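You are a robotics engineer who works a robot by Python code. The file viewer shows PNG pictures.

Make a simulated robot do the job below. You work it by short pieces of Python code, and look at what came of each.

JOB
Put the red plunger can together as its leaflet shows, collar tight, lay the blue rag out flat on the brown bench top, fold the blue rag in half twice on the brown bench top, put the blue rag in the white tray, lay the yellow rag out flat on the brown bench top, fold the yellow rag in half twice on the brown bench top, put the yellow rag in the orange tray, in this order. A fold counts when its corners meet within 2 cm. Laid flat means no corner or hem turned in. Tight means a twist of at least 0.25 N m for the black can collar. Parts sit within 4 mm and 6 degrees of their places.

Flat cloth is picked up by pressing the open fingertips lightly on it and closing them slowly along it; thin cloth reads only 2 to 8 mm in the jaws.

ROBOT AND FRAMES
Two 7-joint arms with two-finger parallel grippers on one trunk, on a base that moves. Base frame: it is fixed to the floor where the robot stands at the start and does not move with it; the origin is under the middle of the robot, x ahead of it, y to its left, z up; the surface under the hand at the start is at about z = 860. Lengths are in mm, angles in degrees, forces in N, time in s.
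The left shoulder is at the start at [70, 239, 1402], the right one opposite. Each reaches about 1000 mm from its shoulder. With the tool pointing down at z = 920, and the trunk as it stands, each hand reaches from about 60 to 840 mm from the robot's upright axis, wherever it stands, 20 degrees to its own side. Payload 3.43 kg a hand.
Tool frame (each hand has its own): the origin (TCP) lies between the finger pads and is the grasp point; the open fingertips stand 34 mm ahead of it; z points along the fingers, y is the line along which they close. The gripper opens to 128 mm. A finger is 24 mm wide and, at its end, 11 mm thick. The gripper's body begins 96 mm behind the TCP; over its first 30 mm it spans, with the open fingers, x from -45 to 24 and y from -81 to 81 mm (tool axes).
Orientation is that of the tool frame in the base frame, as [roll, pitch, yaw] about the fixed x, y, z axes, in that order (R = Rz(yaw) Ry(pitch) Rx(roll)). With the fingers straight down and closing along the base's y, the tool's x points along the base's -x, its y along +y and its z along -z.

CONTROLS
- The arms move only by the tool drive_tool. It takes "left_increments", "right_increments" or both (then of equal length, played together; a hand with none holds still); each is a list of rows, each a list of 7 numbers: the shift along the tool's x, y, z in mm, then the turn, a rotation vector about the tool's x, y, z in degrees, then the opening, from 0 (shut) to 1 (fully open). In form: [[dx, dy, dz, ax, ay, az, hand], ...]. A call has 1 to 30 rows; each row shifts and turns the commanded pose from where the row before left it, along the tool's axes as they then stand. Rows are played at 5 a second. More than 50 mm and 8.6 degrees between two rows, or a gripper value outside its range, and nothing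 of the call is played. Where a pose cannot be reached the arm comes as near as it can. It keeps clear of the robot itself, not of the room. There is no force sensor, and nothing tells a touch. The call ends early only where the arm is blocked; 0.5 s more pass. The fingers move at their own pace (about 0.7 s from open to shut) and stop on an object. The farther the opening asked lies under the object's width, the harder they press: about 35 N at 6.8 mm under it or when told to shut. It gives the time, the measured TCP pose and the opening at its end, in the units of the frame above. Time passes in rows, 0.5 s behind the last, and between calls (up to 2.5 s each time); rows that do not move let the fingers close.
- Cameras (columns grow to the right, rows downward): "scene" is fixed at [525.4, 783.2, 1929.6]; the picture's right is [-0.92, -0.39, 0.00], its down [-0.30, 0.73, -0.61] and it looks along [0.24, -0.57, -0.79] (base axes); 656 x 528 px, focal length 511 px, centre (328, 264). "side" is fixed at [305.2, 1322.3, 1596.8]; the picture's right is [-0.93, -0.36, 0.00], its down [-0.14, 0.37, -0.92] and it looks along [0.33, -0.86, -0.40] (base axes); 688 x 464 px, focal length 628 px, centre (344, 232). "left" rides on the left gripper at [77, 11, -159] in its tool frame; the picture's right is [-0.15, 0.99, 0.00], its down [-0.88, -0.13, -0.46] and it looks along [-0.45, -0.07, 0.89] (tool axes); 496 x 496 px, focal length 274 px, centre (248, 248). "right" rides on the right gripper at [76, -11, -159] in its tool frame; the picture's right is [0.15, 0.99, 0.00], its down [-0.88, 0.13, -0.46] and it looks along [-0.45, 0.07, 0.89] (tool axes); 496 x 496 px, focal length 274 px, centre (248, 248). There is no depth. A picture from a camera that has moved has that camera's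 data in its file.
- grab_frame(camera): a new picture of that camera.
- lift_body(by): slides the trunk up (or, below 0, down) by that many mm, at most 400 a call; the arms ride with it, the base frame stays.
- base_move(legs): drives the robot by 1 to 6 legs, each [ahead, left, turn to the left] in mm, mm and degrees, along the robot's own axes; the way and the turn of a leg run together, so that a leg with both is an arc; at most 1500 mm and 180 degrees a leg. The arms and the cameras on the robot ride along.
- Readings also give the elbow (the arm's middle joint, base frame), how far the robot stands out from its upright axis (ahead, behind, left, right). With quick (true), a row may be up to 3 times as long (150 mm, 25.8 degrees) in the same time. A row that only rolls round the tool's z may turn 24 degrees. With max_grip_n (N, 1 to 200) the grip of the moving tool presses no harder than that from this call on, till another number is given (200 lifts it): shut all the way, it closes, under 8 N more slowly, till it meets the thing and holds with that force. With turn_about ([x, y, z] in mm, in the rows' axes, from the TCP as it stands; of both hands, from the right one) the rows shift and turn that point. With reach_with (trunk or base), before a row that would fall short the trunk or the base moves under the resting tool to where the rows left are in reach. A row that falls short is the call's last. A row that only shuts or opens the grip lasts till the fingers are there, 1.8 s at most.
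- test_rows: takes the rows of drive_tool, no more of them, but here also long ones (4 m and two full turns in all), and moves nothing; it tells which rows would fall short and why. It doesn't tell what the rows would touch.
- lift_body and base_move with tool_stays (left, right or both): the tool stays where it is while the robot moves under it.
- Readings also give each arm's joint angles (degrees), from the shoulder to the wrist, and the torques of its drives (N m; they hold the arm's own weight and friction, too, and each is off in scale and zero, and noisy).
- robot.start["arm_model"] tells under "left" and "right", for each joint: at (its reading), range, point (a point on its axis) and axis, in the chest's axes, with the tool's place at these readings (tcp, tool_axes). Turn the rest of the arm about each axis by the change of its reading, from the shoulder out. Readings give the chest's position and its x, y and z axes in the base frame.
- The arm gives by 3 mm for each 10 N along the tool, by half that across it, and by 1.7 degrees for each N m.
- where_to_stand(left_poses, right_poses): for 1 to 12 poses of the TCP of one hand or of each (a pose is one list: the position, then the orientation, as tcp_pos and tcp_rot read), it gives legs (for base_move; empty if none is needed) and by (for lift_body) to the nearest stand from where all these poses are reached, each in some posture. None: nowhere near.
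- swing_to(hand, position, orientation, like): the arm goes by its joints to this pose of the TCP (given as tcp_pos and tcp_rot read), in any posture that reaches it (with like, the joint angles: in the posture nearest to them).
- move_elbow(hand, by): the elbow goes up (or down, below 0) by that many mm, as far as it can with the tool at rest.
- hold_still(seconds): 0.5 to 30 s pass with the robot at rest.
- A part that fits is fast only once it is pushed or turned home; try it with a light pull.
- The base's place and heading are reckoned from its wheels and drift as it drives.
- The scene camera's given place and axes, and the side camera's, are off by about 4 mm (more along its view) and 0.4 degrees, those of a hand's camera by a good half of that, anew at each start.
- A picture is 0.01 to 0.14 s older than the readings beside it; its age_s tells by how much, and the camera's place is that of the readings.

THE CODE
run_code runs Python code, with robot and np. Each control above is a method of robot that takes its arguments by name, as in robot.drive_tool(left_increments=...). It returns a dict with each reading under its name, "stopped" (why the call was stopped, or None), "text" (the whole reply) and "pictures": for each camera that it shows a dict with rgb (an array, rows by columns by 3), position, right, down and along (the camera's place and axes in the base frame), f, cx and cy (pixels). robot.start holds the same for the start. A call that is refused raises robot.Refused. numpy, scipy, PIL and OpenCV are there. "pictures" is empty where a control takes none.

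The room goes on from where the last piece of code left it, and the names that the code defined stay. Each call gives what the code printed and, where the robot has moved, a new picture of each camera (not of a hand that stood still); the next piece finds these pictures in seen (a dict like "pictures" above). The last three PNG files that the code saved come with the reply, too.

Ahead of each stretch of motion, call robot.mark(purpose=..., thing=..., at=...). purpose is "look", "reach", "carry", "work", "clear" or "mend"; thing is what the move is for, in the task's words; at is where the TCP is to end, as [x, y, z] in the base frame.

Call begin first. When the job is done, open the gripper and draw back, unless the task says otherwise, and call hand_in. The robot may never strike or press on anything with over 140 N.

Request:
begin()

```text
The code runs in /workdir/runs/start0.
clock: 0.0
left_tcp_pos: [433.4, 507.9, 1142.5]
left_tcp_rot: [-180.0, -0.1, -179.9]
left_finger_gap: 128.2
left_joint angles: [38.5, 83.8, -37.8, 119.4, -93.9, 93.0, -146.9]
left_joint torques: [7.81, 22.59, 13.29, 1.45, 0.06, -0.17, -0.12]
left_elbow: [128.5, 663.7, 1366.2]
right_tcp_pos: [438.1, -281.7, 1246.7]
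right_tcp_rot: [-179.9, -0.2, 180.0]
right_finger_gap: 128.0
right_joint angles: [-30.6, 140.0, 25.9, 132.5, 115.3, -52.7, 58.8]
right_joint torques: [16.85, 11.96, 5.32, -3.28, -0.1, 0.22, -0.09]
right_elbow: [266.2, -501.8, 1677.2]
trunk travel left (down, up): [-882.0, 58.0]
robot x, y, heading: [0.3, -0.9, 0.1]
stands out: [497.0, 299.0, 741.0, 585.0]
chest position: [3.3, 0.6, 1401.2]
chest axes: [[1.0, 0.0, -0.0027], [0.0, 1.0, -0.0009], [0.0027, 0.0009, 1.0]]
at 0 s; pictures: scene, right, left, side
```

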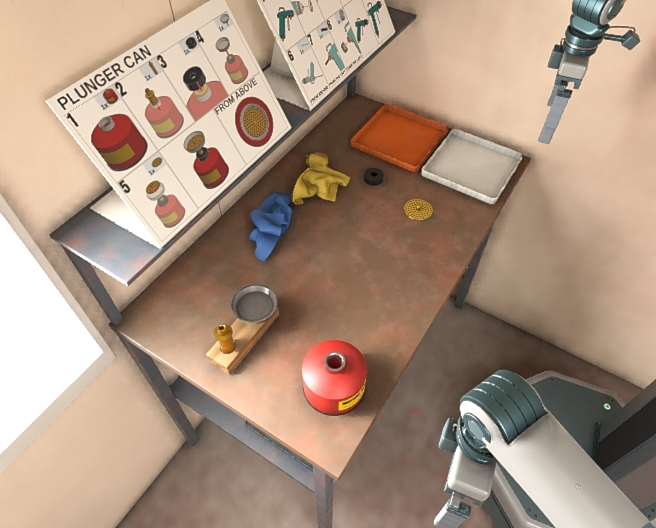

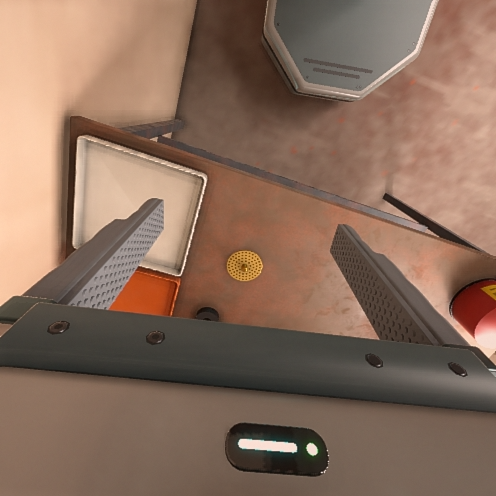

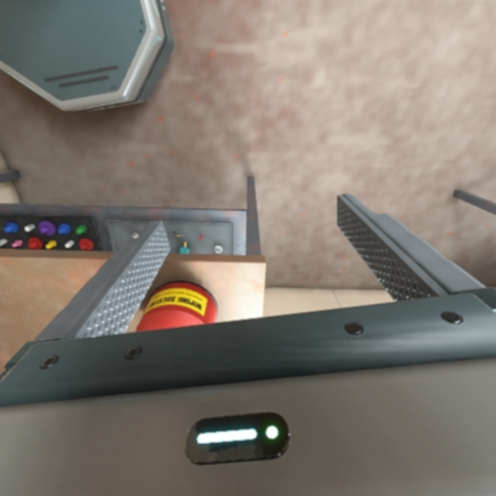

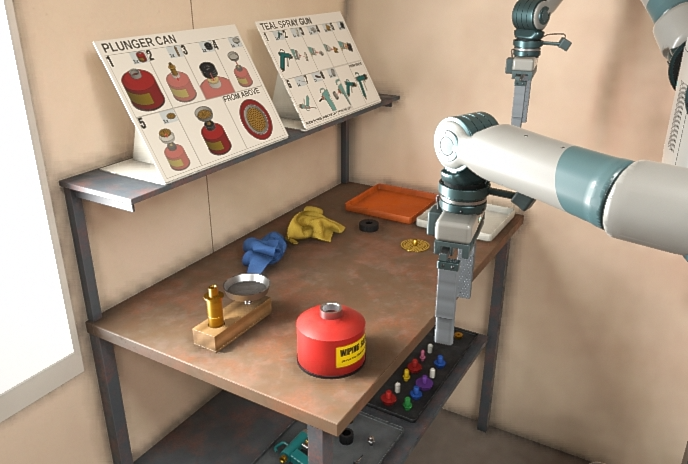

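```python
import numpy as np, cv2
from PIL import Image
print(robot.start.keys())
P=robot.start['pictures']
for k,v in P.items():
    print(k,{a:(b if a!='rgb' else b.shape) for a,b in v.items()})
def crop(pic,box,s,name):
    im=Image.fromarray(pic['rgb']).crop(box); im=im.resize((int(im.width*s),int(im.height*s)),Image.LANCZOS); im.save(name)
crop(P['scene'],(40,0,300,250),4.5,'a.png')
crop(P['side'],(85,15,295,190),5.5,'b.png')
crop(P['side'],(180,260,380,390),6,'c.png')
print(robot.start['arm_model'])
print(robot.start['text'])
```

```text
dict_keys(['stopped', 'text', 'clock', 'left_tcp_pos', 'left_tcp_rot', 'left_finger_gap', 'left_joint angles', 'left_joint torques', 'left_elbow', 'right_tcp_pos', 'right_tcp_rot', 'right_finger_gap', 'right_joint angles', 'right_joint torques', 'right_elbow', 'trunk travel left (down, up)', 'robot x, y, heading', 'stands out', 'chest position', 'chest axes', 'pictures', 'arm_model'])
scene {'position': array([ 525.4,  783.2, 1929.6]), 'right': array([-0.9224, -0.3861,  0.    ]), 'down': array([-0.3048,  0.7281, -0.614 ]), 'along': array([ 0.2371, -0.5664, -0.7893]), 'f': 511.3, 'cx': 328.0, 'cy': 264.0, 'age_s': 0.022, 'rgb': (528, 656, 3)}
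right {'position': array([ 362.9, -292.1, 1407.1]), 'right': array([-1.468e-01,  9.891e-01, -3.000e-04]), 'down': array([0.8811, 0.131 , 0.4545]), 'along': array([ 0.4497,  0.0665, -0.8907]), 'f': 274.1, 'cx': 248.0, 'cy': 248.0, 'age_s': 0.018, 'rgb': (496, 496, 3)}
left {'position': array([ 360.4,  518.9, 1303.4]), 'right': array([ 0.1447,  0.9894, -0.0011]), 'down': array([ 0.8807, -0.1283,  0.456 ]), 'along': array([ 0.4511, -0.0669, -0.89  ]), 'f': 274.1, 'cx': 248.0, 'cy': 248.0, 'age_s': 0.024, 'rgb': (496, 496, 3)}
side {'position': array([ 305.2, 1322.3, 1596.8]), 'right': array([-0.9347, -0.3553,  0.    ]), 'down': array([-0.1414,  0.372 , -0.9174]), 'along': array([ 0.326 , -0.8576, -0.3979]), 'f': 628.4, 'cx': 344.0, 'cy': 232.0, 'age_s': 0.036, 'rgb': (464, 688, 3)}
{'left': {'at': [38.47, 83.81, -37.8, 119.37, -93.86, 93.01, -146.91], 'range': [[-66.0, 170.0], [-23.0, 147.0], [-147.0, 147.0], [2.0, 144.0], [-164.0, 164.0], [-115.0, 115.0], [-172.0, 172.0]], 'point': [[66.2, 162.1, 0.7], [66.2, 238.2, 0.7], [74.9, 366.0, -10.0], [127.6, 662.0, -34.4], [235.6, 630.5, -30.5], [427.1, 505.7, -17.7], [427.3, 505.8, -72.7]], 'axis': [[0.0, -1.0, -0.0009], [0.7812, -0.0005, 0.6243], [-0.0673, -0.9942, 0.0833], [0.0115, -0.0843, -0.9964], [-0.8365, 0.5451, -0.0558], [0.5458, 0.8379, 0.003], [-0.0043, -0.0008, 1.0]], 'slides': [False, False, False, False, False, False, False], 'tcp': [428.1, 505.9, -253.7], 'tool_axes': [[-1.0, -0.0001, -0.0043], [-0.0001, 1.0, 0.0008], [0.0043, 0.0008, -1.0]]}, 'right': {'at': [-30.55, 140.05, 25.94, 132.54, 115.29, -52.71, 58.81], 'range': [[-66.0, 170.0], [-23.0, 147.0], [-147.0, 147.0], [2.0, 144.0], [-164.0, 164.0], [-115.0, 115.0], [-172.0, 172.0]], 'point': [[66.2, -164.5, 0.4], [66.2, -240.7, 0.3], [116.1, -323.3, 85.2], [262.4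, -505.0, 276.4], [336.5, -439.7, 222.6], [431.3, -283.6, 84.6], [431.5, -283.5, 29.6]], 'axis': [[0.0, -1.0, -0.0009], [-0.8625, -0.0004, 0.506], [0.3879, -0.6427, 0.6606], [-0.0851, 0.6887, 0.72], [0.4139, 0.6818, -0.6032], [0.8558, -0.5172, 0.0026], [0.0039, 0.0014, -1.0]], 'slides': [False, False, False, False, False, False, False], 'tcp': [432.2, -283.3, -151.4], 'tool_axes': [[-1.0, -0.0007, -0.0039], [-0.0008, 1.0, 0.0014], [0.0039, 0.0014, -1.0]]}}
clock: 0.0
left_tcp_pos: [433.4, 507.9, 1142.5]
left_tcp_rot: [-180.0, -0.1, -179.9]
left_finger_gap: 128.2
left_joint angles: [38.5, 83.8, -37.8, 119.4, -93.9, 93.0, -146.9]
left_joint torques: [7.81, 22.59, 13.29, 1.45, 0.06, -0.17, -0.12]
left_elbow: [128.5, 663.7, 1366.2]
right_tcp_pos: [438.1, -281.7, 1246.7]
right_tcp_rot: [-179.9, -0.2, 180.0]
right_finger_gap: 128.0
right_joint angles: [-30.6, 140.0, 25.9, 132.5, 115.3, -52.7, 58.8]
right_joint torques: [16.85, 11.96, 5.32, -3.28, -0.1, 0.22, -0.09]
right_elbow: [266.2, -501.8, 1677.2]
trunk travel left (down, up): [-882.0, 58.0]
robot x, y, heading: [0.3, -0.9, 0.1]
stands out: [497.0, 299.0, 741.0, 585.0]
chest position: [3.3, 0.6, 1401.2]
chest axes: [[1.0, 0.0, -0.0027], [0.0, 1.0, -0.0009], [0.0027, 0.0009, 1.0]]
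at 0 s; pictures: a.png, b.png, c.png
```

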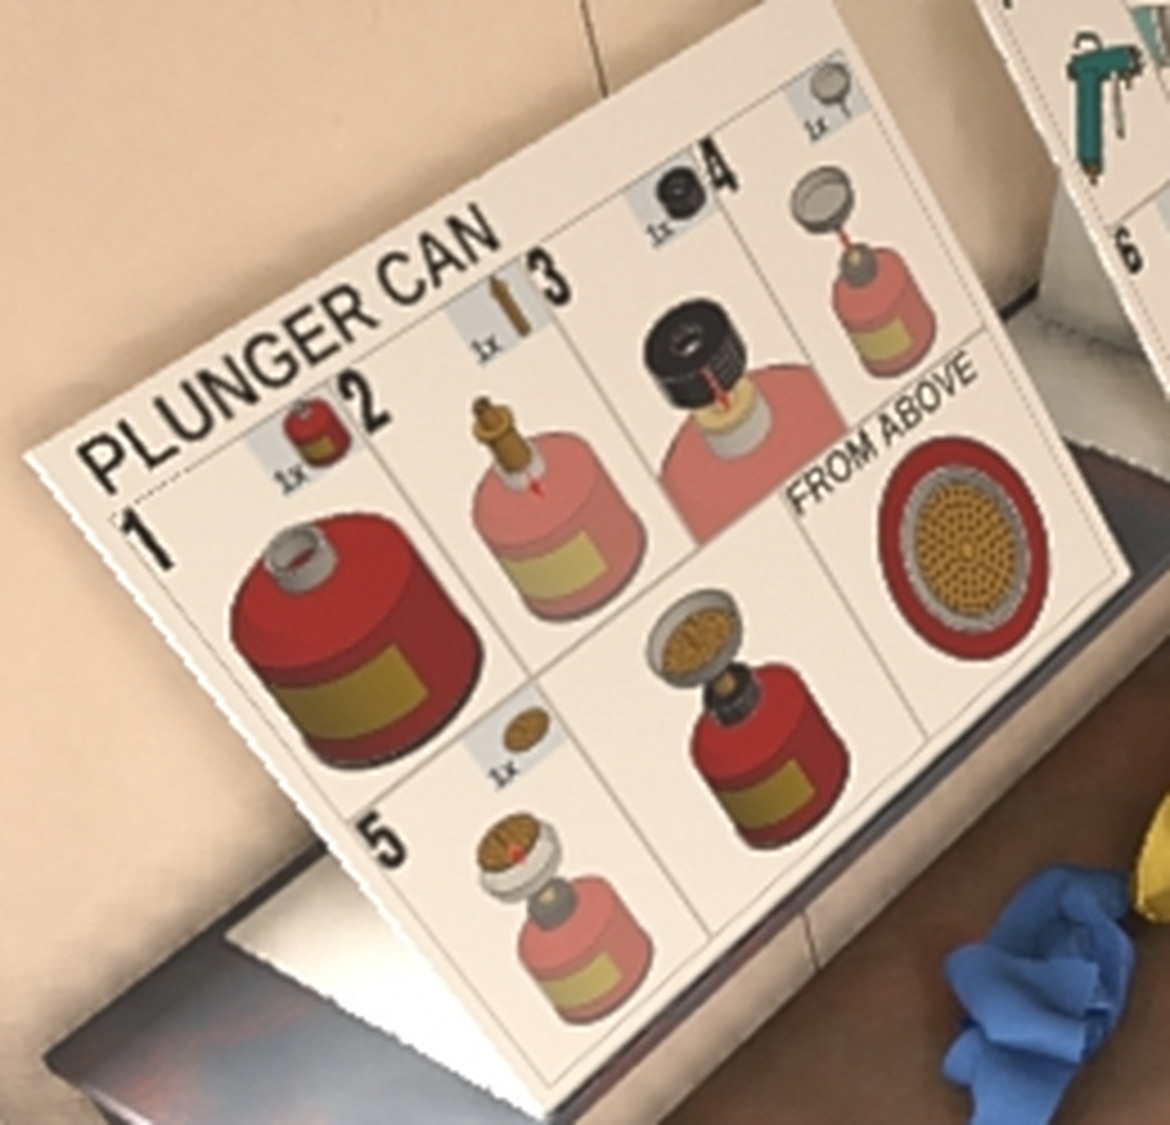

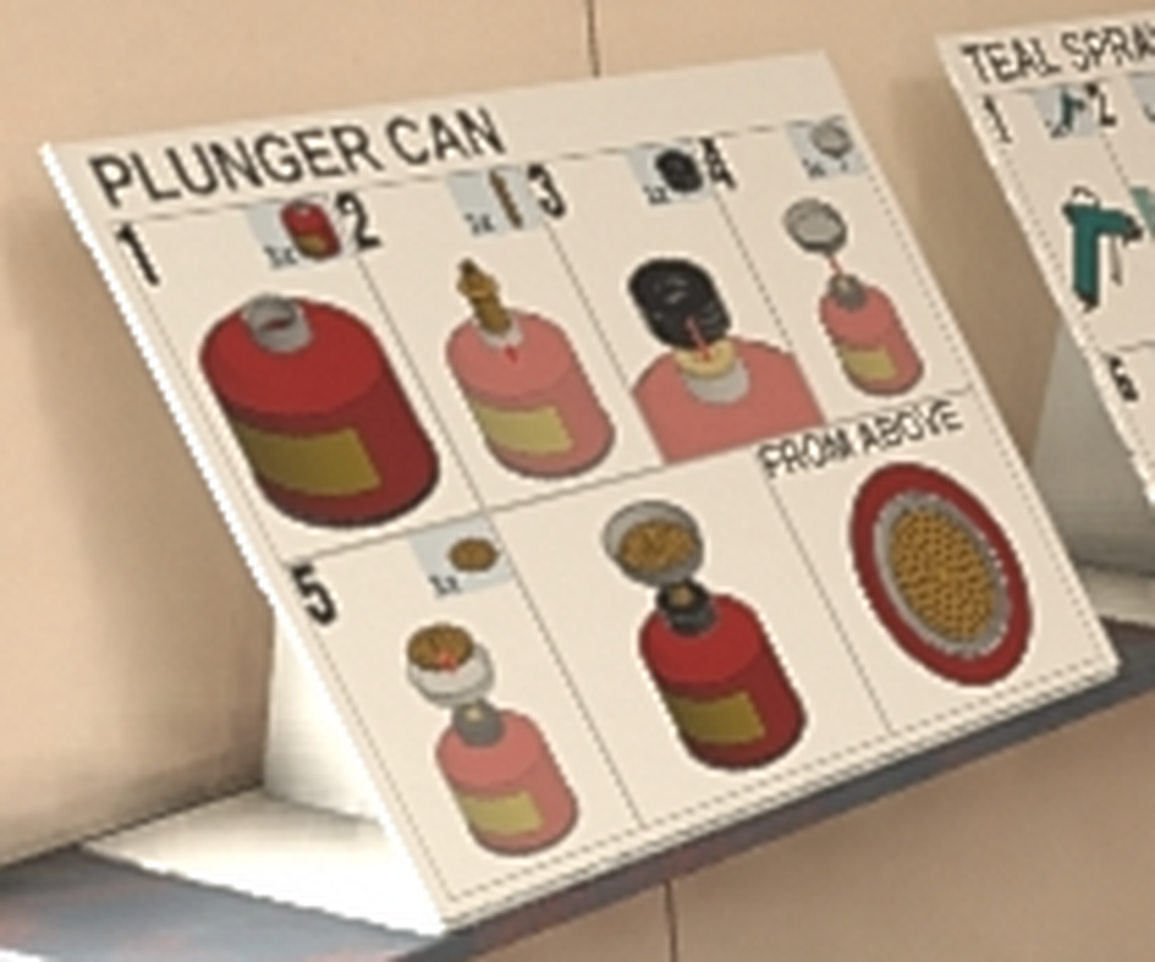

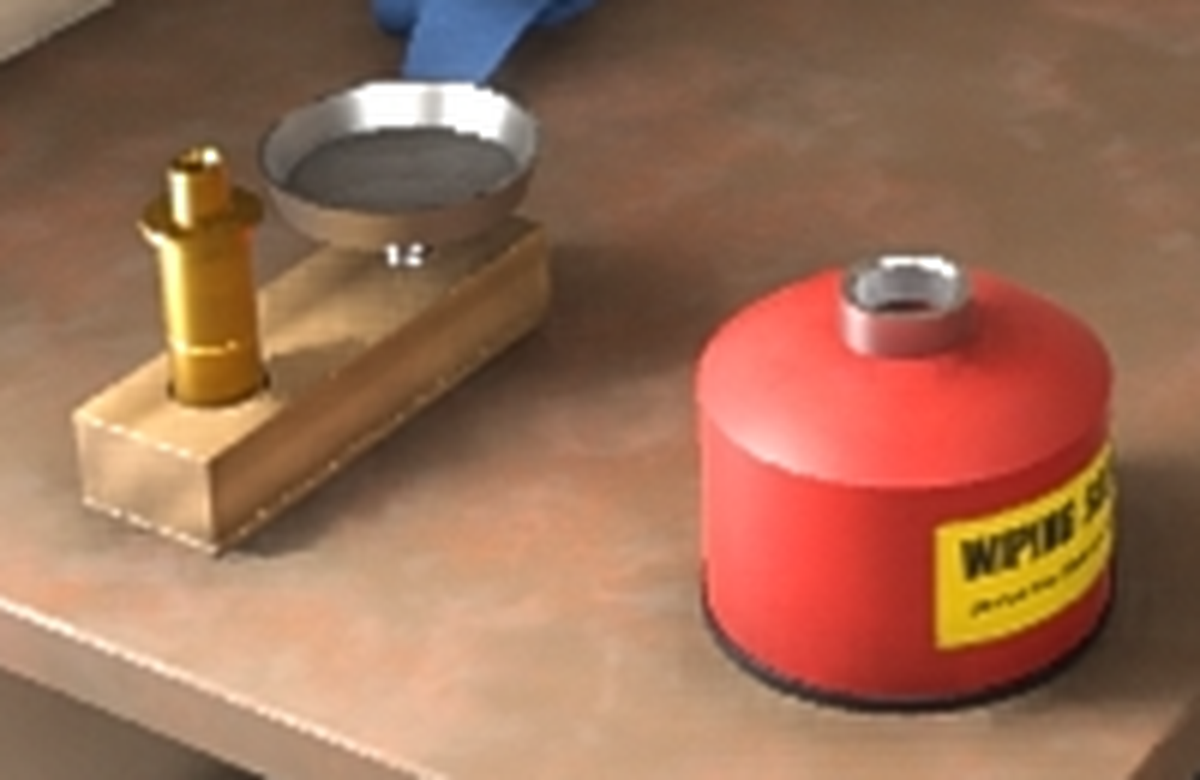

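```python
from scipy.spatial.transform import Rotation as Rot
from PIL import ImageDraw
def ray(p,u,v):
    d=np.array(p['along'])+np.array(p['right'])*(u-p['cx'])/p['f']+np.array(p['down'])*(v-p['cy'])/p['f']
    return np.array(p['position'],float),d/np.linalg.norm(d)
def onz(p,u,v,z):
    o,d=ray(p,u,v); return o+d*(z-o[2])/d[2]
def proj(p,X):
    X=np.array(X,float)-np.array(p['position']); zc=X@np.array(p['along'])
    return np.stack([p['cx']+p['f']*(X@np.array(p['right']))/zc,p['cy']+p['f']*(X@np.array(p['down']))/zc],-1)
def tri(*obs):
    A=np.zeros((3,3));b=np.zeros(3);rs=[]
    for p,u,v in obs:
        o,d=ray(p,u,v);M=np.eye(3)-np.outer(d,d);A+=M;b+=M@o;rs.append((o,M))
    X=np.linalg.solve(A,b)
    return X.round(1),[round(float(np.linalg.norm(M@(X-o))),1) for o,M in rs]
def zoom(pic,box,s,name,step=10,marks=None,gamma=1.0):
    # pixel coordinates continuous: pixel i covers [i,i+1]
    rgb=pic['rgb']
    if gamma!=1: rgb=(255*(rgb/255.)**gamma).astype(np.uint8)
    im=Image.fromarray(rgb).crop(box); im=im.resize((int(im.width*s),int(im.height*s)),Image.BICUBIC)
    d=ImageDraw.Draw(im)
    for u in range((box[0]//step+1)*step,box[2],step):
        x=(u-box[0])*s; d.line([x,0,x,8],fill=(0,255,255)); d.text((x+2,8),str(u),fill=(0,255,255))
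    for v in range((box[1]//step+1)*step,box[3],step):
        y=(v-box[1])*s; d.line([0,y,8,y],fill=(0,255,255)); d.text((10,y-4),str(v),fill=(0,255,255))
    if marks is not None:
        for m in marks:
            x=(m[0]-box[0])*s;y=(m[1]-box[1])*s
            d.ellipse([x-1.5,y-1.5,x+1.5,y+1.5],fill=(0,255,0))
    if name: im.save(name)
    return im
zoom(P['scene'],(195,270,385,425),6,'a.png')
zoom(P['scene'],(235,90,545,275),4,'b.png',20)
zoom(P['side'],(230,170,530,290),4,'c.png',20)
```

```text
at 0 s; pictures: a.png, b.png, c.png
```

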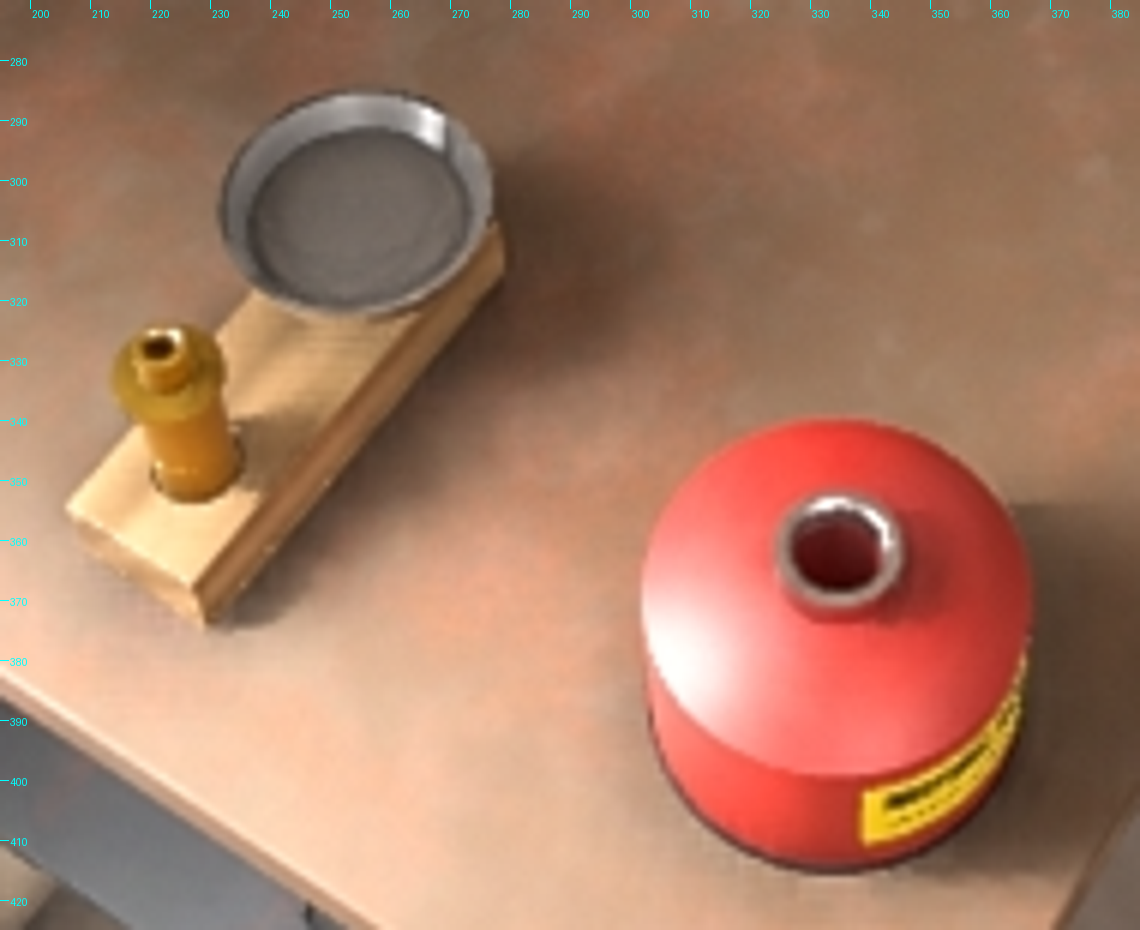

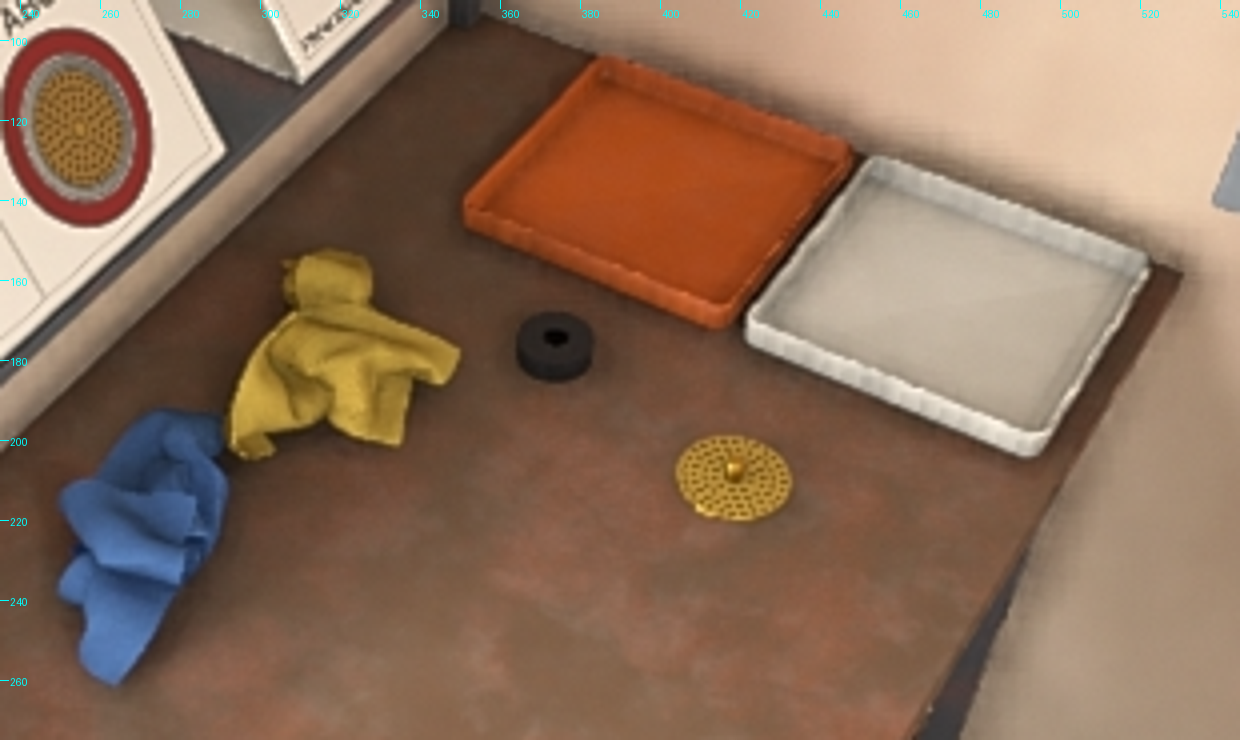

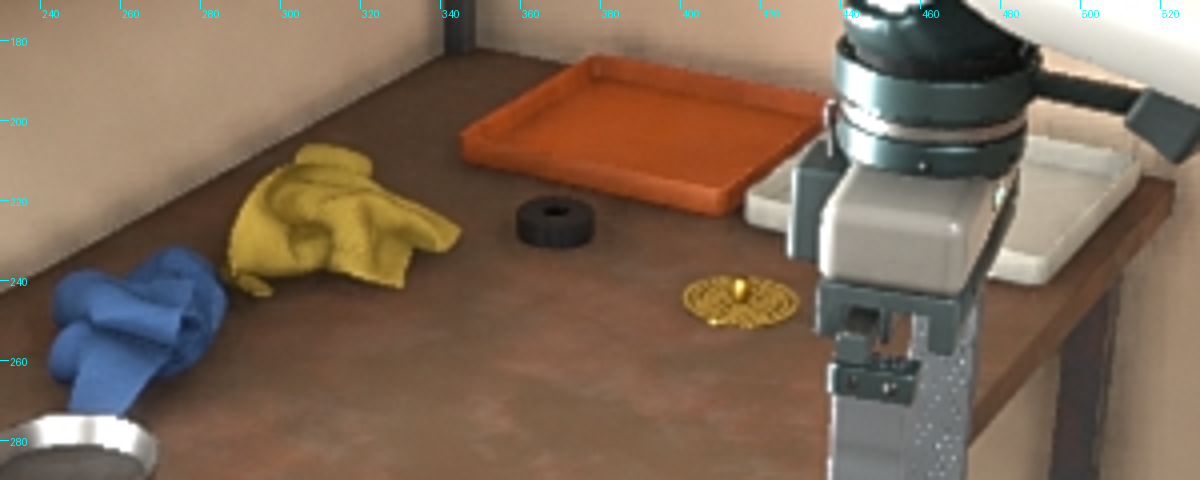

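```python
S=P['scene'];D=P['side'];Rr=P['right'];L=P['left']
def s6(x,y): return (S,195+x/6,270+y/6)
def d6(x,y): return (D,180+x/6,260+y/6)
print('neck',tri(s6(838,549),d6(906,283)))
print('pump top',tri(s6(159,346),d6(197,160)))
print('flange',tri(s6(168,372),d6(201,210)))
print('pan rim',tri(s6(358,203),d6(400,148)))
print('block corner bottom',tri(s6(205,626),d6(215,552)))
print('block corner top',tri(s6(196,590),d6(212,460)))
print('block corner top2',tri(s6(66,508),d6(74,412)))
print('block corner top3',tri(s6(499,224),d6(543,224)))
print('pump hole',tri(s6(197,459),d6(218,383)))
print('collar top',tri((S,235+555/4,90+337/4),(D,230+556/4,170+211/4),(Rr,207.5,313)))
print('collar top',tri((S,235+555/4,90+337/4),(D,230+556/4,170+211/4)))
print('screen',tri((S,235+734/4,90+478/4),(D,230+741/4,170+302/4),(Rr,244.5,265)))
for n,u,v in [('c1',336,476),('c2',531,158),('c3',112,326),('c4',352,95)]: print(n,onz(S,u,v,860))
print(tri((S,336,477),(D,335,428)),tri((S,531,158),(D,523.5,215)),tri((S,531,158),(Rr,71,116)),tri((S,336,477),(L,265,256)))
zoom(Rr,(180,230,290,330),8,'a.png')
zoom(L,(100,240,290,340),6,'b.png')
```

```text
neck (array([706. , 327.5, 971.2]), [4.4, 4.4])
pump top (array([958.5, 350.9, 979.5]), [4.0, 4.0])
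flange (array([959.2, 350.1, 959.4]), [4.1, 4.1])
pan rim (array([940.7, 245. , 934.5]), [4.7, 4.7])
block corner bottom (array([937.5, 393.6, 852.3]), [3.8, 3.8])
block corner top (array([932.6, 397. , 892.7]), [4.0, 4.0])
block corner top2 (array([995.2, 385.6, 890.9]), [3.8, 3.8])
block corner top3 (array([901.9, 208.8, 891.2]), [5.2, 5.2])
pump hole (array([961.3, 347. , 887.8]), [3.9, 3.9])
collar top (array([ 844.1, -330.5,  873.1]), [11.0, 8.7, 13.8])
collar top (array([ 855.8, -354.8,  863.1]), [5.3, 5.3])
screen (array([ 684.4, -255.5,  862.6]), [8.6, 7.4, 3.1])
c1 [624.06094771 505.98519817 860.        ]
c2 [ 418.88030594 -623.47987034  860.        ]
c3 [1255.77186276  393.12784326  860.        ]
c4 [1062.70195699 -722.0578249   860.        ]
(array([629.1, 503.6, 837.9]), [4.0, 4.0]) (array([ 424.9, -637.1,  845.8]), [7.8, 7.8]) (array([ 420.4, -592.4,  883.2]), [0.8, 0.8]) (array([622.1, 508.3, 838.2]), [6.7, 6.7])
at 0 s; pictures: a.png, b.png
```

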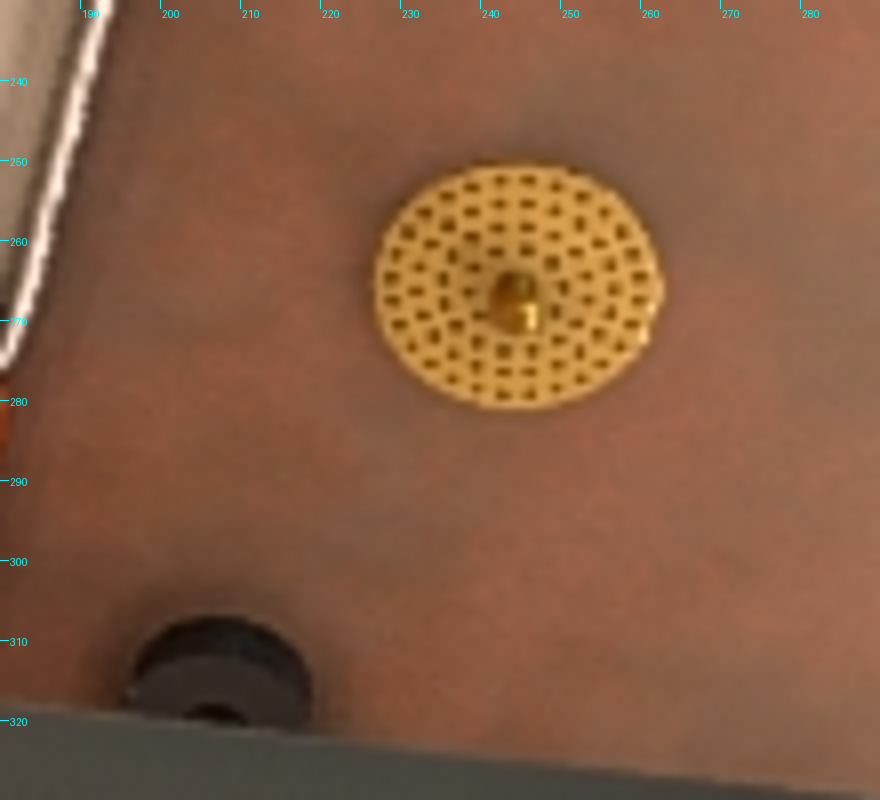

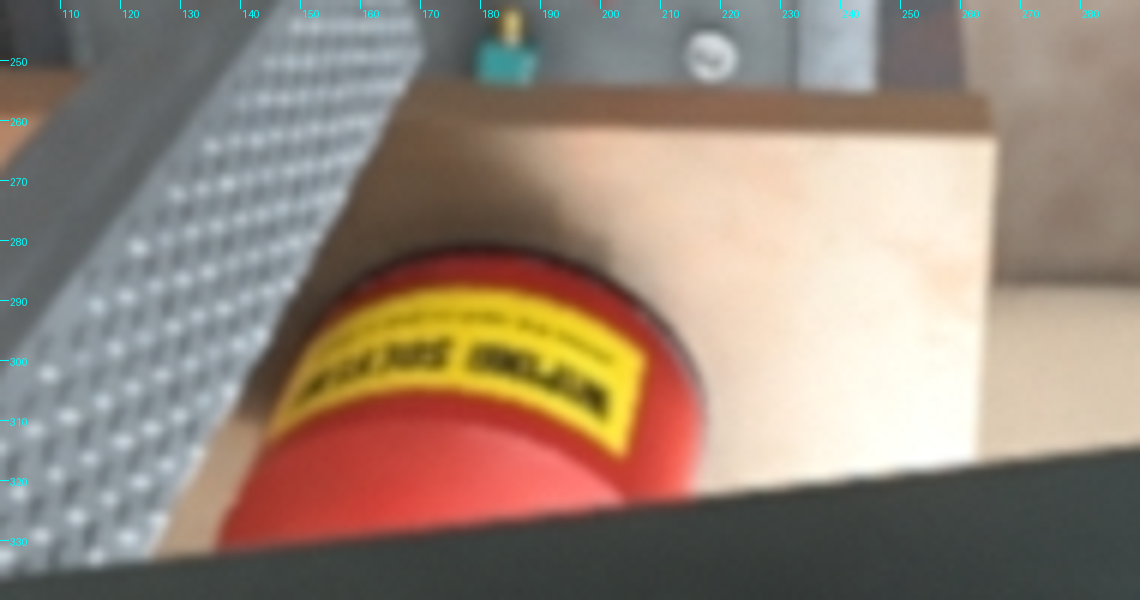

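```python
print(tri((Rr,297,97),(L,60,111)),tri((Rr,356,101),(L,138,103)))
print(tri((Rr,262,35),(S,540,371)))
for u,v in [(73,123),(200,159),(400,225),(490,256)]: print(onz(Rr,u,v,860).round())
for u,v in [(20,259),(265,262.5)]: print(onz(L,u,v,860).round())
for u,v in [(120,205),(246,208)]: print([onz(L,u,v,z).round() for z in (200,300,400,500)])
print(tri((L,87,245),(D,389,396)))
print('shelf',tri((S,131,282),(D,133,202)),tri((S,416,15),(D,399,96)),tri((S,51,235),(D,60,182)))
print('leaflet',tri((S,46,101),(D,93,42)),tri((S,161,248),(D,166,183)),tri((S,291,128),(D,288,137)))
for nm,pts in [('orange',[(351,142),(385,104),(448,127),(415,168)]),('white',[(421,170),(453,129),(523,156),(493,200)])]:
    print(nm,[onz(S,u,v,885).round() for u,v in pts])
dn=[180,0,170]
r=robot.where_to_stand(left_poses=[[959,349,975]+dn,[959,349,1100]+dn,[706,327,1100]+dn,[940,245,940]+dn],right_poses=[[850,-345,895]+dn,[706,327,990]+dn,[706,327,1080]+dn,[684,-255,900]+dn])
print(r)
zoom(Rr,(220,0,460,130),4,'a.png',20)
zoom(L,(0,0,280,280),4,'b.png',20)
```

```text
(array([ 289.1, -119.2,  257.2]), [11.4, 11.4]) (array([281.8, 125.2, 180.1]), [6.2, 6.2])
(array([ 136.5, -277.9,  233.6]), [2.3, 2.3])
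[ 433. -603.  860.]
[ 463. -371.  860.]
[536.  64. 860.]
[578. 296. 860.]
[547.  63. 860.]
[620. 513. 860.]
[array([642., -65., 200.]), array([617., -12., 300.]), array([591.,  41., 400.]), array([566.,  94., 500.])]
[array([731., 455., 200.]), array([698., 461., 300.]), array([664., 467., 400.]), array([630., 472., 500.])]
(array([ 708.6, -110. ,  434.5]), [1.7, 1.7])
shelf (array([1072.1,  419.4, 1173.7]), [4.3, 4.3]) (array([ 879.7, -729. , 1176.5]), [6.9, 6.9]) (array([1279.4,  387.2, 1178.2]), [2.6, 2.6])
leaflet (array([1210.9,  309. , 1448.7]), [1.9, 1.9]) (array([1055.7,  338.1, 1188. ]), [2.6, 2.6]) (array([ 989.2,  -89.1, 1182.4]), [4.6, 4.6])
orange [array([ 961., -448.,  885.]), array([ 927., -681.,  885.]), array([ 696., -641.,  885.]), array([ 738., -408.,  885.])]
white [array([ 719., -407.,  885.]), array([ 679., -638.,  885.]), array([ 446., -591.,  885.]), array([ 493., -364.,  885.])]
{'stopped': None, 'text': 'legs: [[300.0, 75.0, 0.0]]\nby: -100.0', 'legs': [[300.0, 75.0, 0.0]], 'by': -100.0, 'pictures': {}}
at 0 s; pictures: scene, side, a.png, b.png
```

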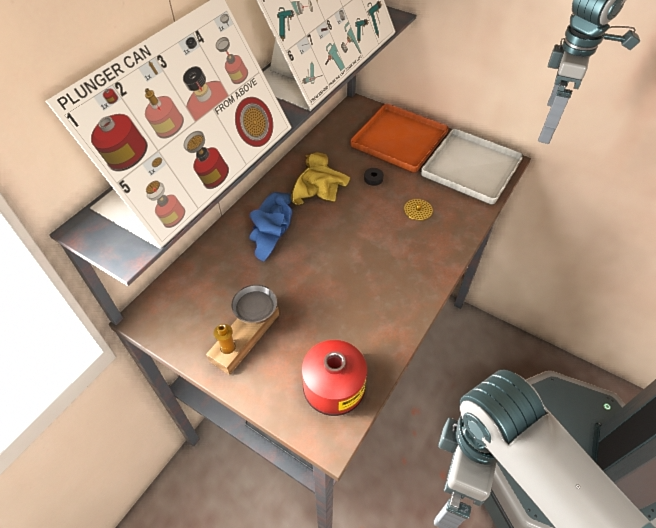

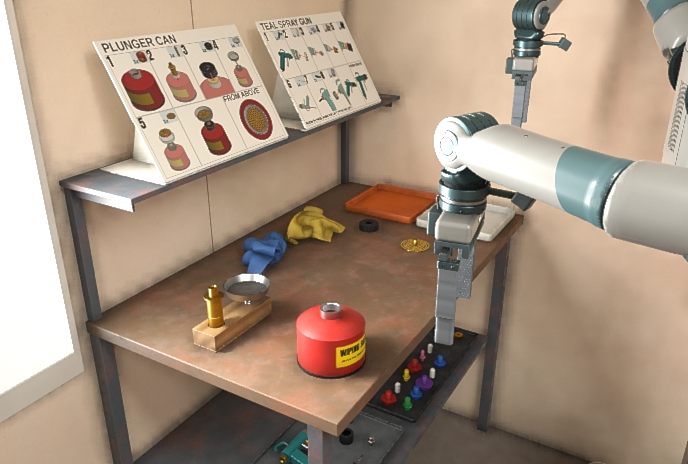

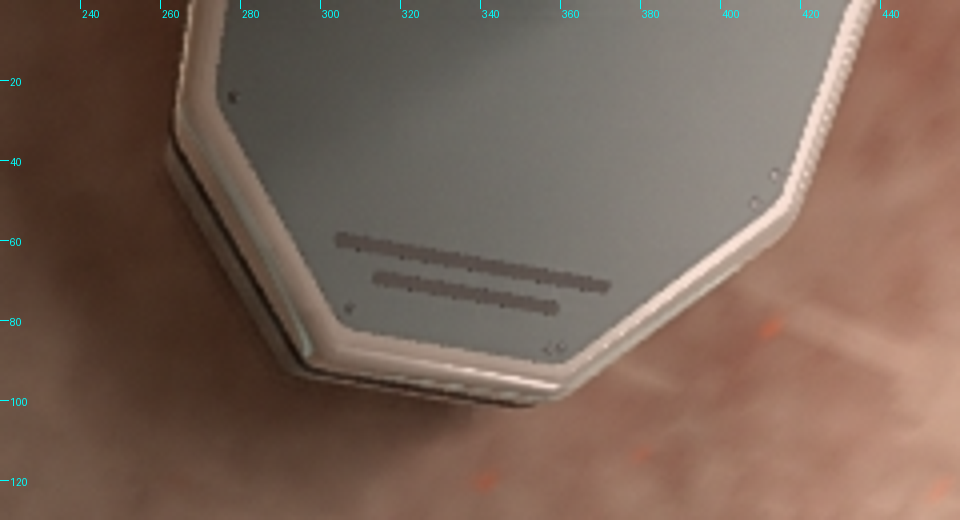

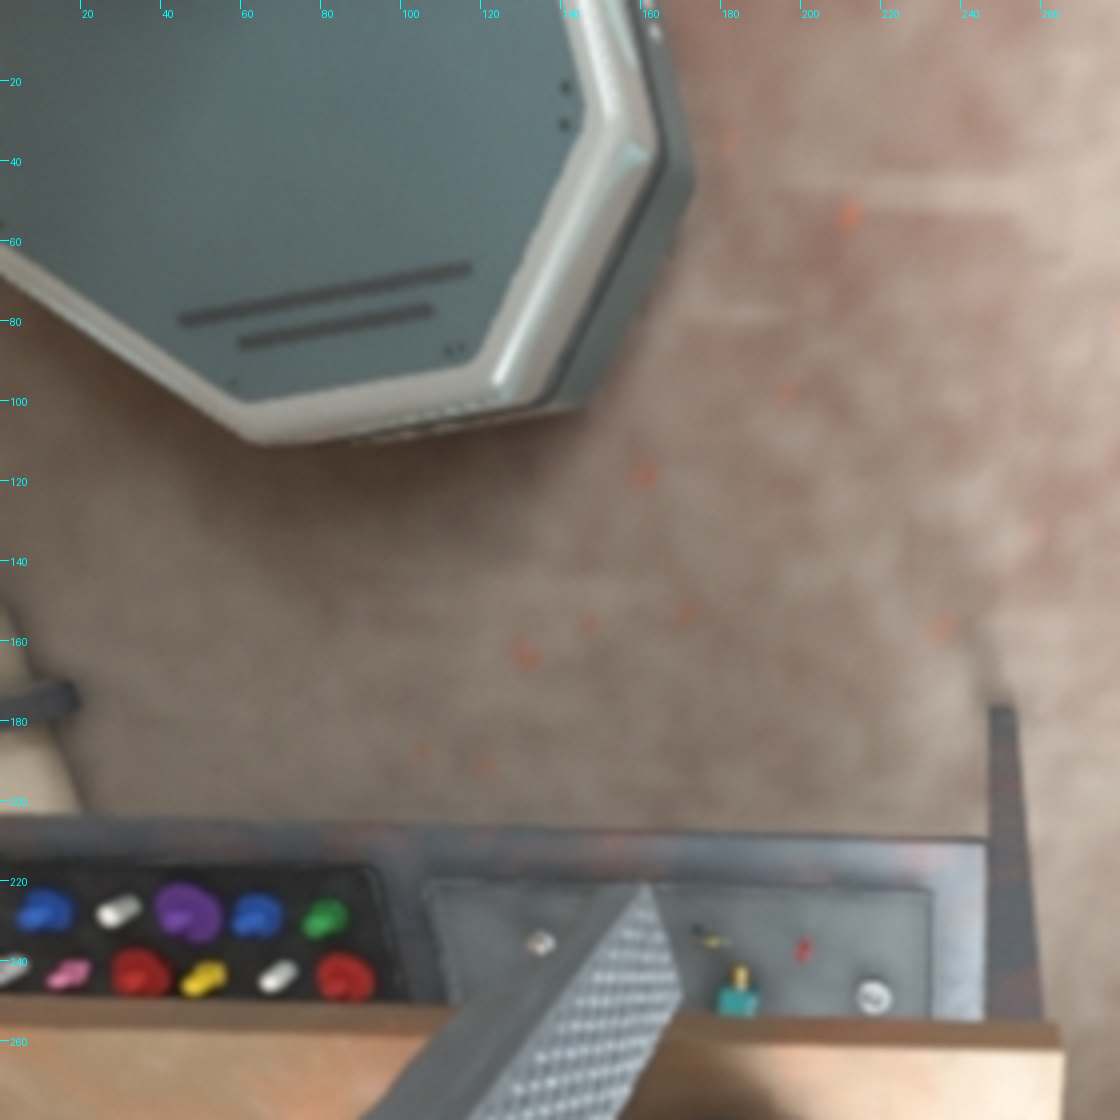

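```python
TH=np.radians(-9.5)
RB=Rot.from_euler('z',TH).as_matrix()
def W(a,b,z): return RB@np.array([a,b,z],float)      # bench frame -> base frame
def B(X): return (np.array(X,float)@RB).round(1)     # base frame -> bench frame
def Rm(rpy): return Rot.from_euler('xyz',rpy,degrees=True).as_matrix()
def rpy(R): return Rot.from_matrix(R).as_euler('xyz',degrees=True).round(1)
LOG=[];ST={}
def note_state(r,show=True):
    for k,v in r.items():
        if k not in('pictures','text'): ST[k]=v
    LOG.append(r)
    if show:
        print('t',r.get('clock'),'stopped',r.get('stopped'))
        for h in('left','right'):
            if h+'_tcp_pos' in r:
                print(' ',h,r[h+'_tcp_pos'],'bench',B(r[h+'_tcp_pos']),r[h+'_tcp_rot'],'gap',r[h+'_finger_gap'],'q',r[h+'_joint angles'],'elb',B(r[h+'_elbow']).round())
    return r
note_state(robot.start,False)
robot.mark(purpose='reach',thing='brass pump of the plunger can',at=[959,349,1000])
r=note_state(robot.base_move(legs=[[241,120,-9.5]]))
print(r['text'],list(r['pictures']))
```

```text
t 2.1 stopped None
  left [755.2, 527.0, 1145.5] bench [ 657.9  644.4 1145.5] [-180.0, 0.0, 170.2] gap 128.2 q [38.4, 84.0, -37.8, 119.5, -93.7, 92.9, -146.8] elb [ 357.  803. 1365.]
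  right [627.3, -250.8, 1248.7] bench [ 660.1 -143.8 1248.7] [180.0, 0.0, 170.3] gap 128.0 q [-30.4, 140.0, 25.9, 132.7, 115.3, -52.8, 58.8] elb [ 491. -362. 1677.]
clock: 2.1
left_tcp_pos: [755.2, 527.0, 1145.5]
left_tcp_rot: [-180.0, 0.0, 170.2]
left_finger_gap: 128.2
left_joint angles: [38.4, 84.0, -37.8, 119.5, -93.7, 92.9, -146.8]
left_joint torques: [8.1, 21.52, 12.81, 1.18, -0.05, -0.09, -0.15]
left_elbow: [484.8, 732.7, 1364.8]
right_tcp_pos: [627.3, -250.8, 1248.7]
right_tcp_rot: [180.0, 0.0, 170.3]
right_finger_gap: 128.0
right_joint angles: [-30.4, 140.0, 25.9, 132.7, 115.3, -52.8, 58.8]
right_joint torques: [15.85, 13.6, 6.13, -3.89, -0.03, 0.35, 0.01]
right_elbow: [424.3, -437.9, 1676.8]
trunk travel left (down, up): [-882.0, 58.0]
robot x, y, heading: [246.7, 100.8, -10.0]
stands out: [493.0, 299.0, 739.0, 587.0]
chest position: [245.7, 101.0, 1400.8]
chest axes: [[0.9854, -0.17, -0.0003], [0.17, 0.9854, 0.0004], [0.0003, -0.0004, 1.0]] []
at 2 s; pictures: scene, right, left, side
```

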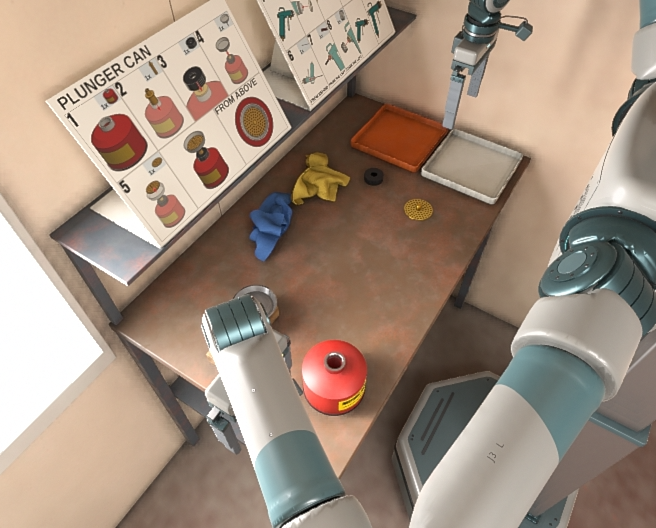

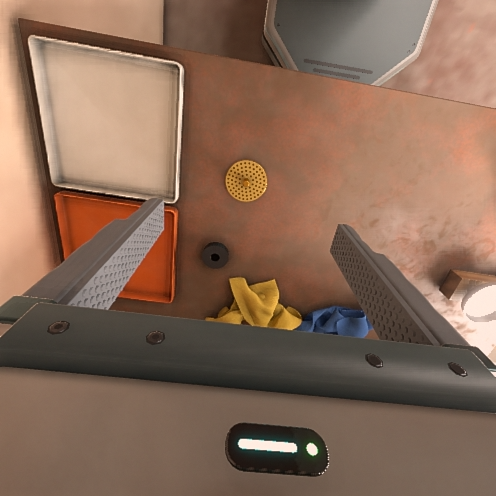

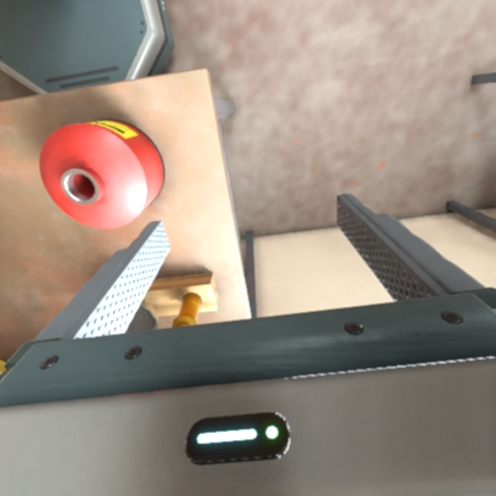

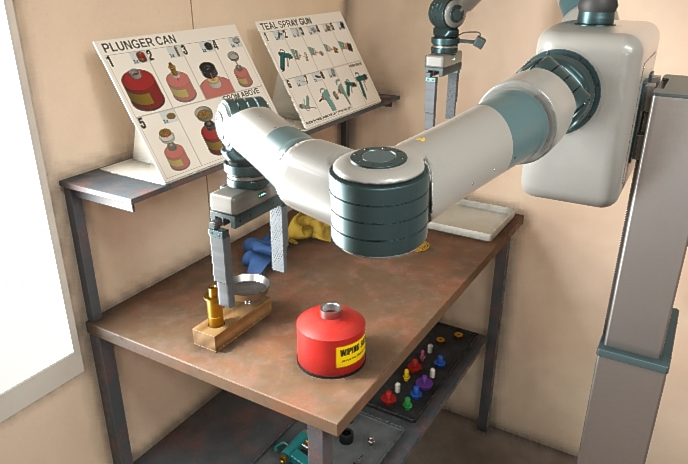

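```python
from scipy.spatial.transform import Slerp
PICS={'S0':S,'D0':D,'R0':Rr,'L0':L}
def keep(tag):
    for k,c in(('scene','S'),('side','D'),('left','L'),('right','R')):
        if k in seen:
            p=dict(seen[k]); 
            if k in('left','right'): p['tcp']=np.array(ST[k+'_tcp_pos']);p['Rt']=Rm(ST[k+'_tcp_rot'])
            PICS[c+str(tag)]=p
keep(1)
CMD={}
def sync(h,o=None):
    CMD[h]=[np.array(ST[h+'_tcp_pos'],float),Rm(ST[h+'_tcp_rot']),CMD[h][2] if (o is None and h in CMD) else o]
sync('left',1.0);sync('right',1.0)
def down(yaw=0,lean=0,side=0):
    # fingers down, camera toward the robot at yaw 0 (bench frame); lean>0 tips fingers to the tool's -x
    return RB@Rot.from_euler('z',yaw,degrees=True).as_matrix()@Rm([180,0,180])@Rot.from_euler('y',-lean,degrees=True).as_matrix()@Rot.from_euler('x',side,degrees=True).as_matrix()
def path(h,wps,v=40,w=7.5,smooth=True,start=None):
    p,R,o=start if start is not None else CMD[h]; out=[(p,R,o)]
    for wp in wps:
        p1=np.array(wp['p'],float) if 'p' in wp else (p+np.array(wp['d'],float) if 'd' in wp else p)
        R1=wp.get('R',R);o1=wp.get('o',o)
        rv=Rot.from_matrix(R.T@R1).as_rotvec()
        if 'roll' in wp: rv=np.array([0,0,np.radians(wp['roll'])]);R1=R@Rot.from_rotvec(rv).as_matrix()
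        n=wp.get('n') or max(1,int(np.ceil(max(np.linalg.norm(p1-p)/wp.get('v',v),np.degrees(np.linalg.norm(rv))/wp.get('w',w))-1e-6)))
        for i in range(1,n+1):
            t=i/n; out.append((p+(p1-p)*t,R@Rot.from_rotvec(rv*t).as_matrix(),o1 if wp.get('snap') else o+(o1-o)*t))
        p,R,o=p1,R1,o1
    if smooth and len(out)>2:
        e=[out[0]]+out+[out[-1]]; o2=[]
        for i in range(1,len(e)-1):
            a,b=e[i],e[i+1]
            rv=Rot.from_matrix(a[1].T@b[1]).as_rotvec()
            o2.append(((a[0]+b[0])/2,a[1]@Rot.from_rotvec(rv/2).as_matrix(),b[2]))
        return o2
    return out[1:]
def rows_of(h,poses,start=None):
    p,R,o=start if start is not None else CMD[h]; rows=[]
    for p1,R1,o1 in poses:
        rows.append([float(x) for x in list(R.T@(p1-p))+list(np.degrees(Rot.from_matrix(R.T@R1).as_rotvec()))+[min(1,max(0,o1))]]);p,R=p1,R1
    return rows
def play(left=None,right=None,show=True,**kw):
    seq={h:list(s) for h,s in(('left',left),('right',right)) if s}
    n=max(len(s) for s in seq.values())
    for s in seq.values(): s+= [s[-1]]*(n-len(s))
    for i in range(0,n,30):
        a={h+'_increments':rows_of(h,s[i:i+30]) for h,s in seq.items()}
        r=note_state(robot.drive_tool(**a,**kw),show and i+30>=n)
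        for h,s in seq.items():
            CMD[h]=list(s[i:i+30][-1])
            e=np.array(r[h+'_tcp_pos'])-CMD[h][0]; ea=np.degrees(Rot.from_matrix(Rm(r[h+'_tcp_rot'])@CMD[h][1].T).as_rotvec())
            if show: print('  err',h,B(e),(ea@RB).round(2),'tq',r[h+'_joint torques'])
        if r['stopped'] or 'short' in r['text']:
            print(r['text']); 
            for h in seq: sync(h)
            break
    return r
def test(left=None,right=None):
    seq={h:list(s) for h,s in(('left',left),('right',right)) if s}
    n=max(len(s) for s in seq.values())
    for s in seq.values(): s+= [s[-1]]*(n-len(s))
    k=int(np.ceil(n/30))
    a={h+'_increments':rows_of(h,s[::-1][::k][::-1]) for h,s in seq.items()}
    print(n,'rows:',robot.test_rows(**a)['text'])
L1=PICS['L1'];R1=PICS['R1']
zoom(L1,(30,110,180,240),7,'a.png')
zoom(L1,(120,255,240,345),8,'b.png')
zoom(R1,(185,145,320,345),5,'c.png')
test(left=path('left',[dict(p=[945,355,1090],R=down(0),o=0.5),dict(p=[959,349,1000])]))
```

```text
11 rows: every row is in reach
at 2 s; pictures: scene, side, a.png, b.png, c.png
```

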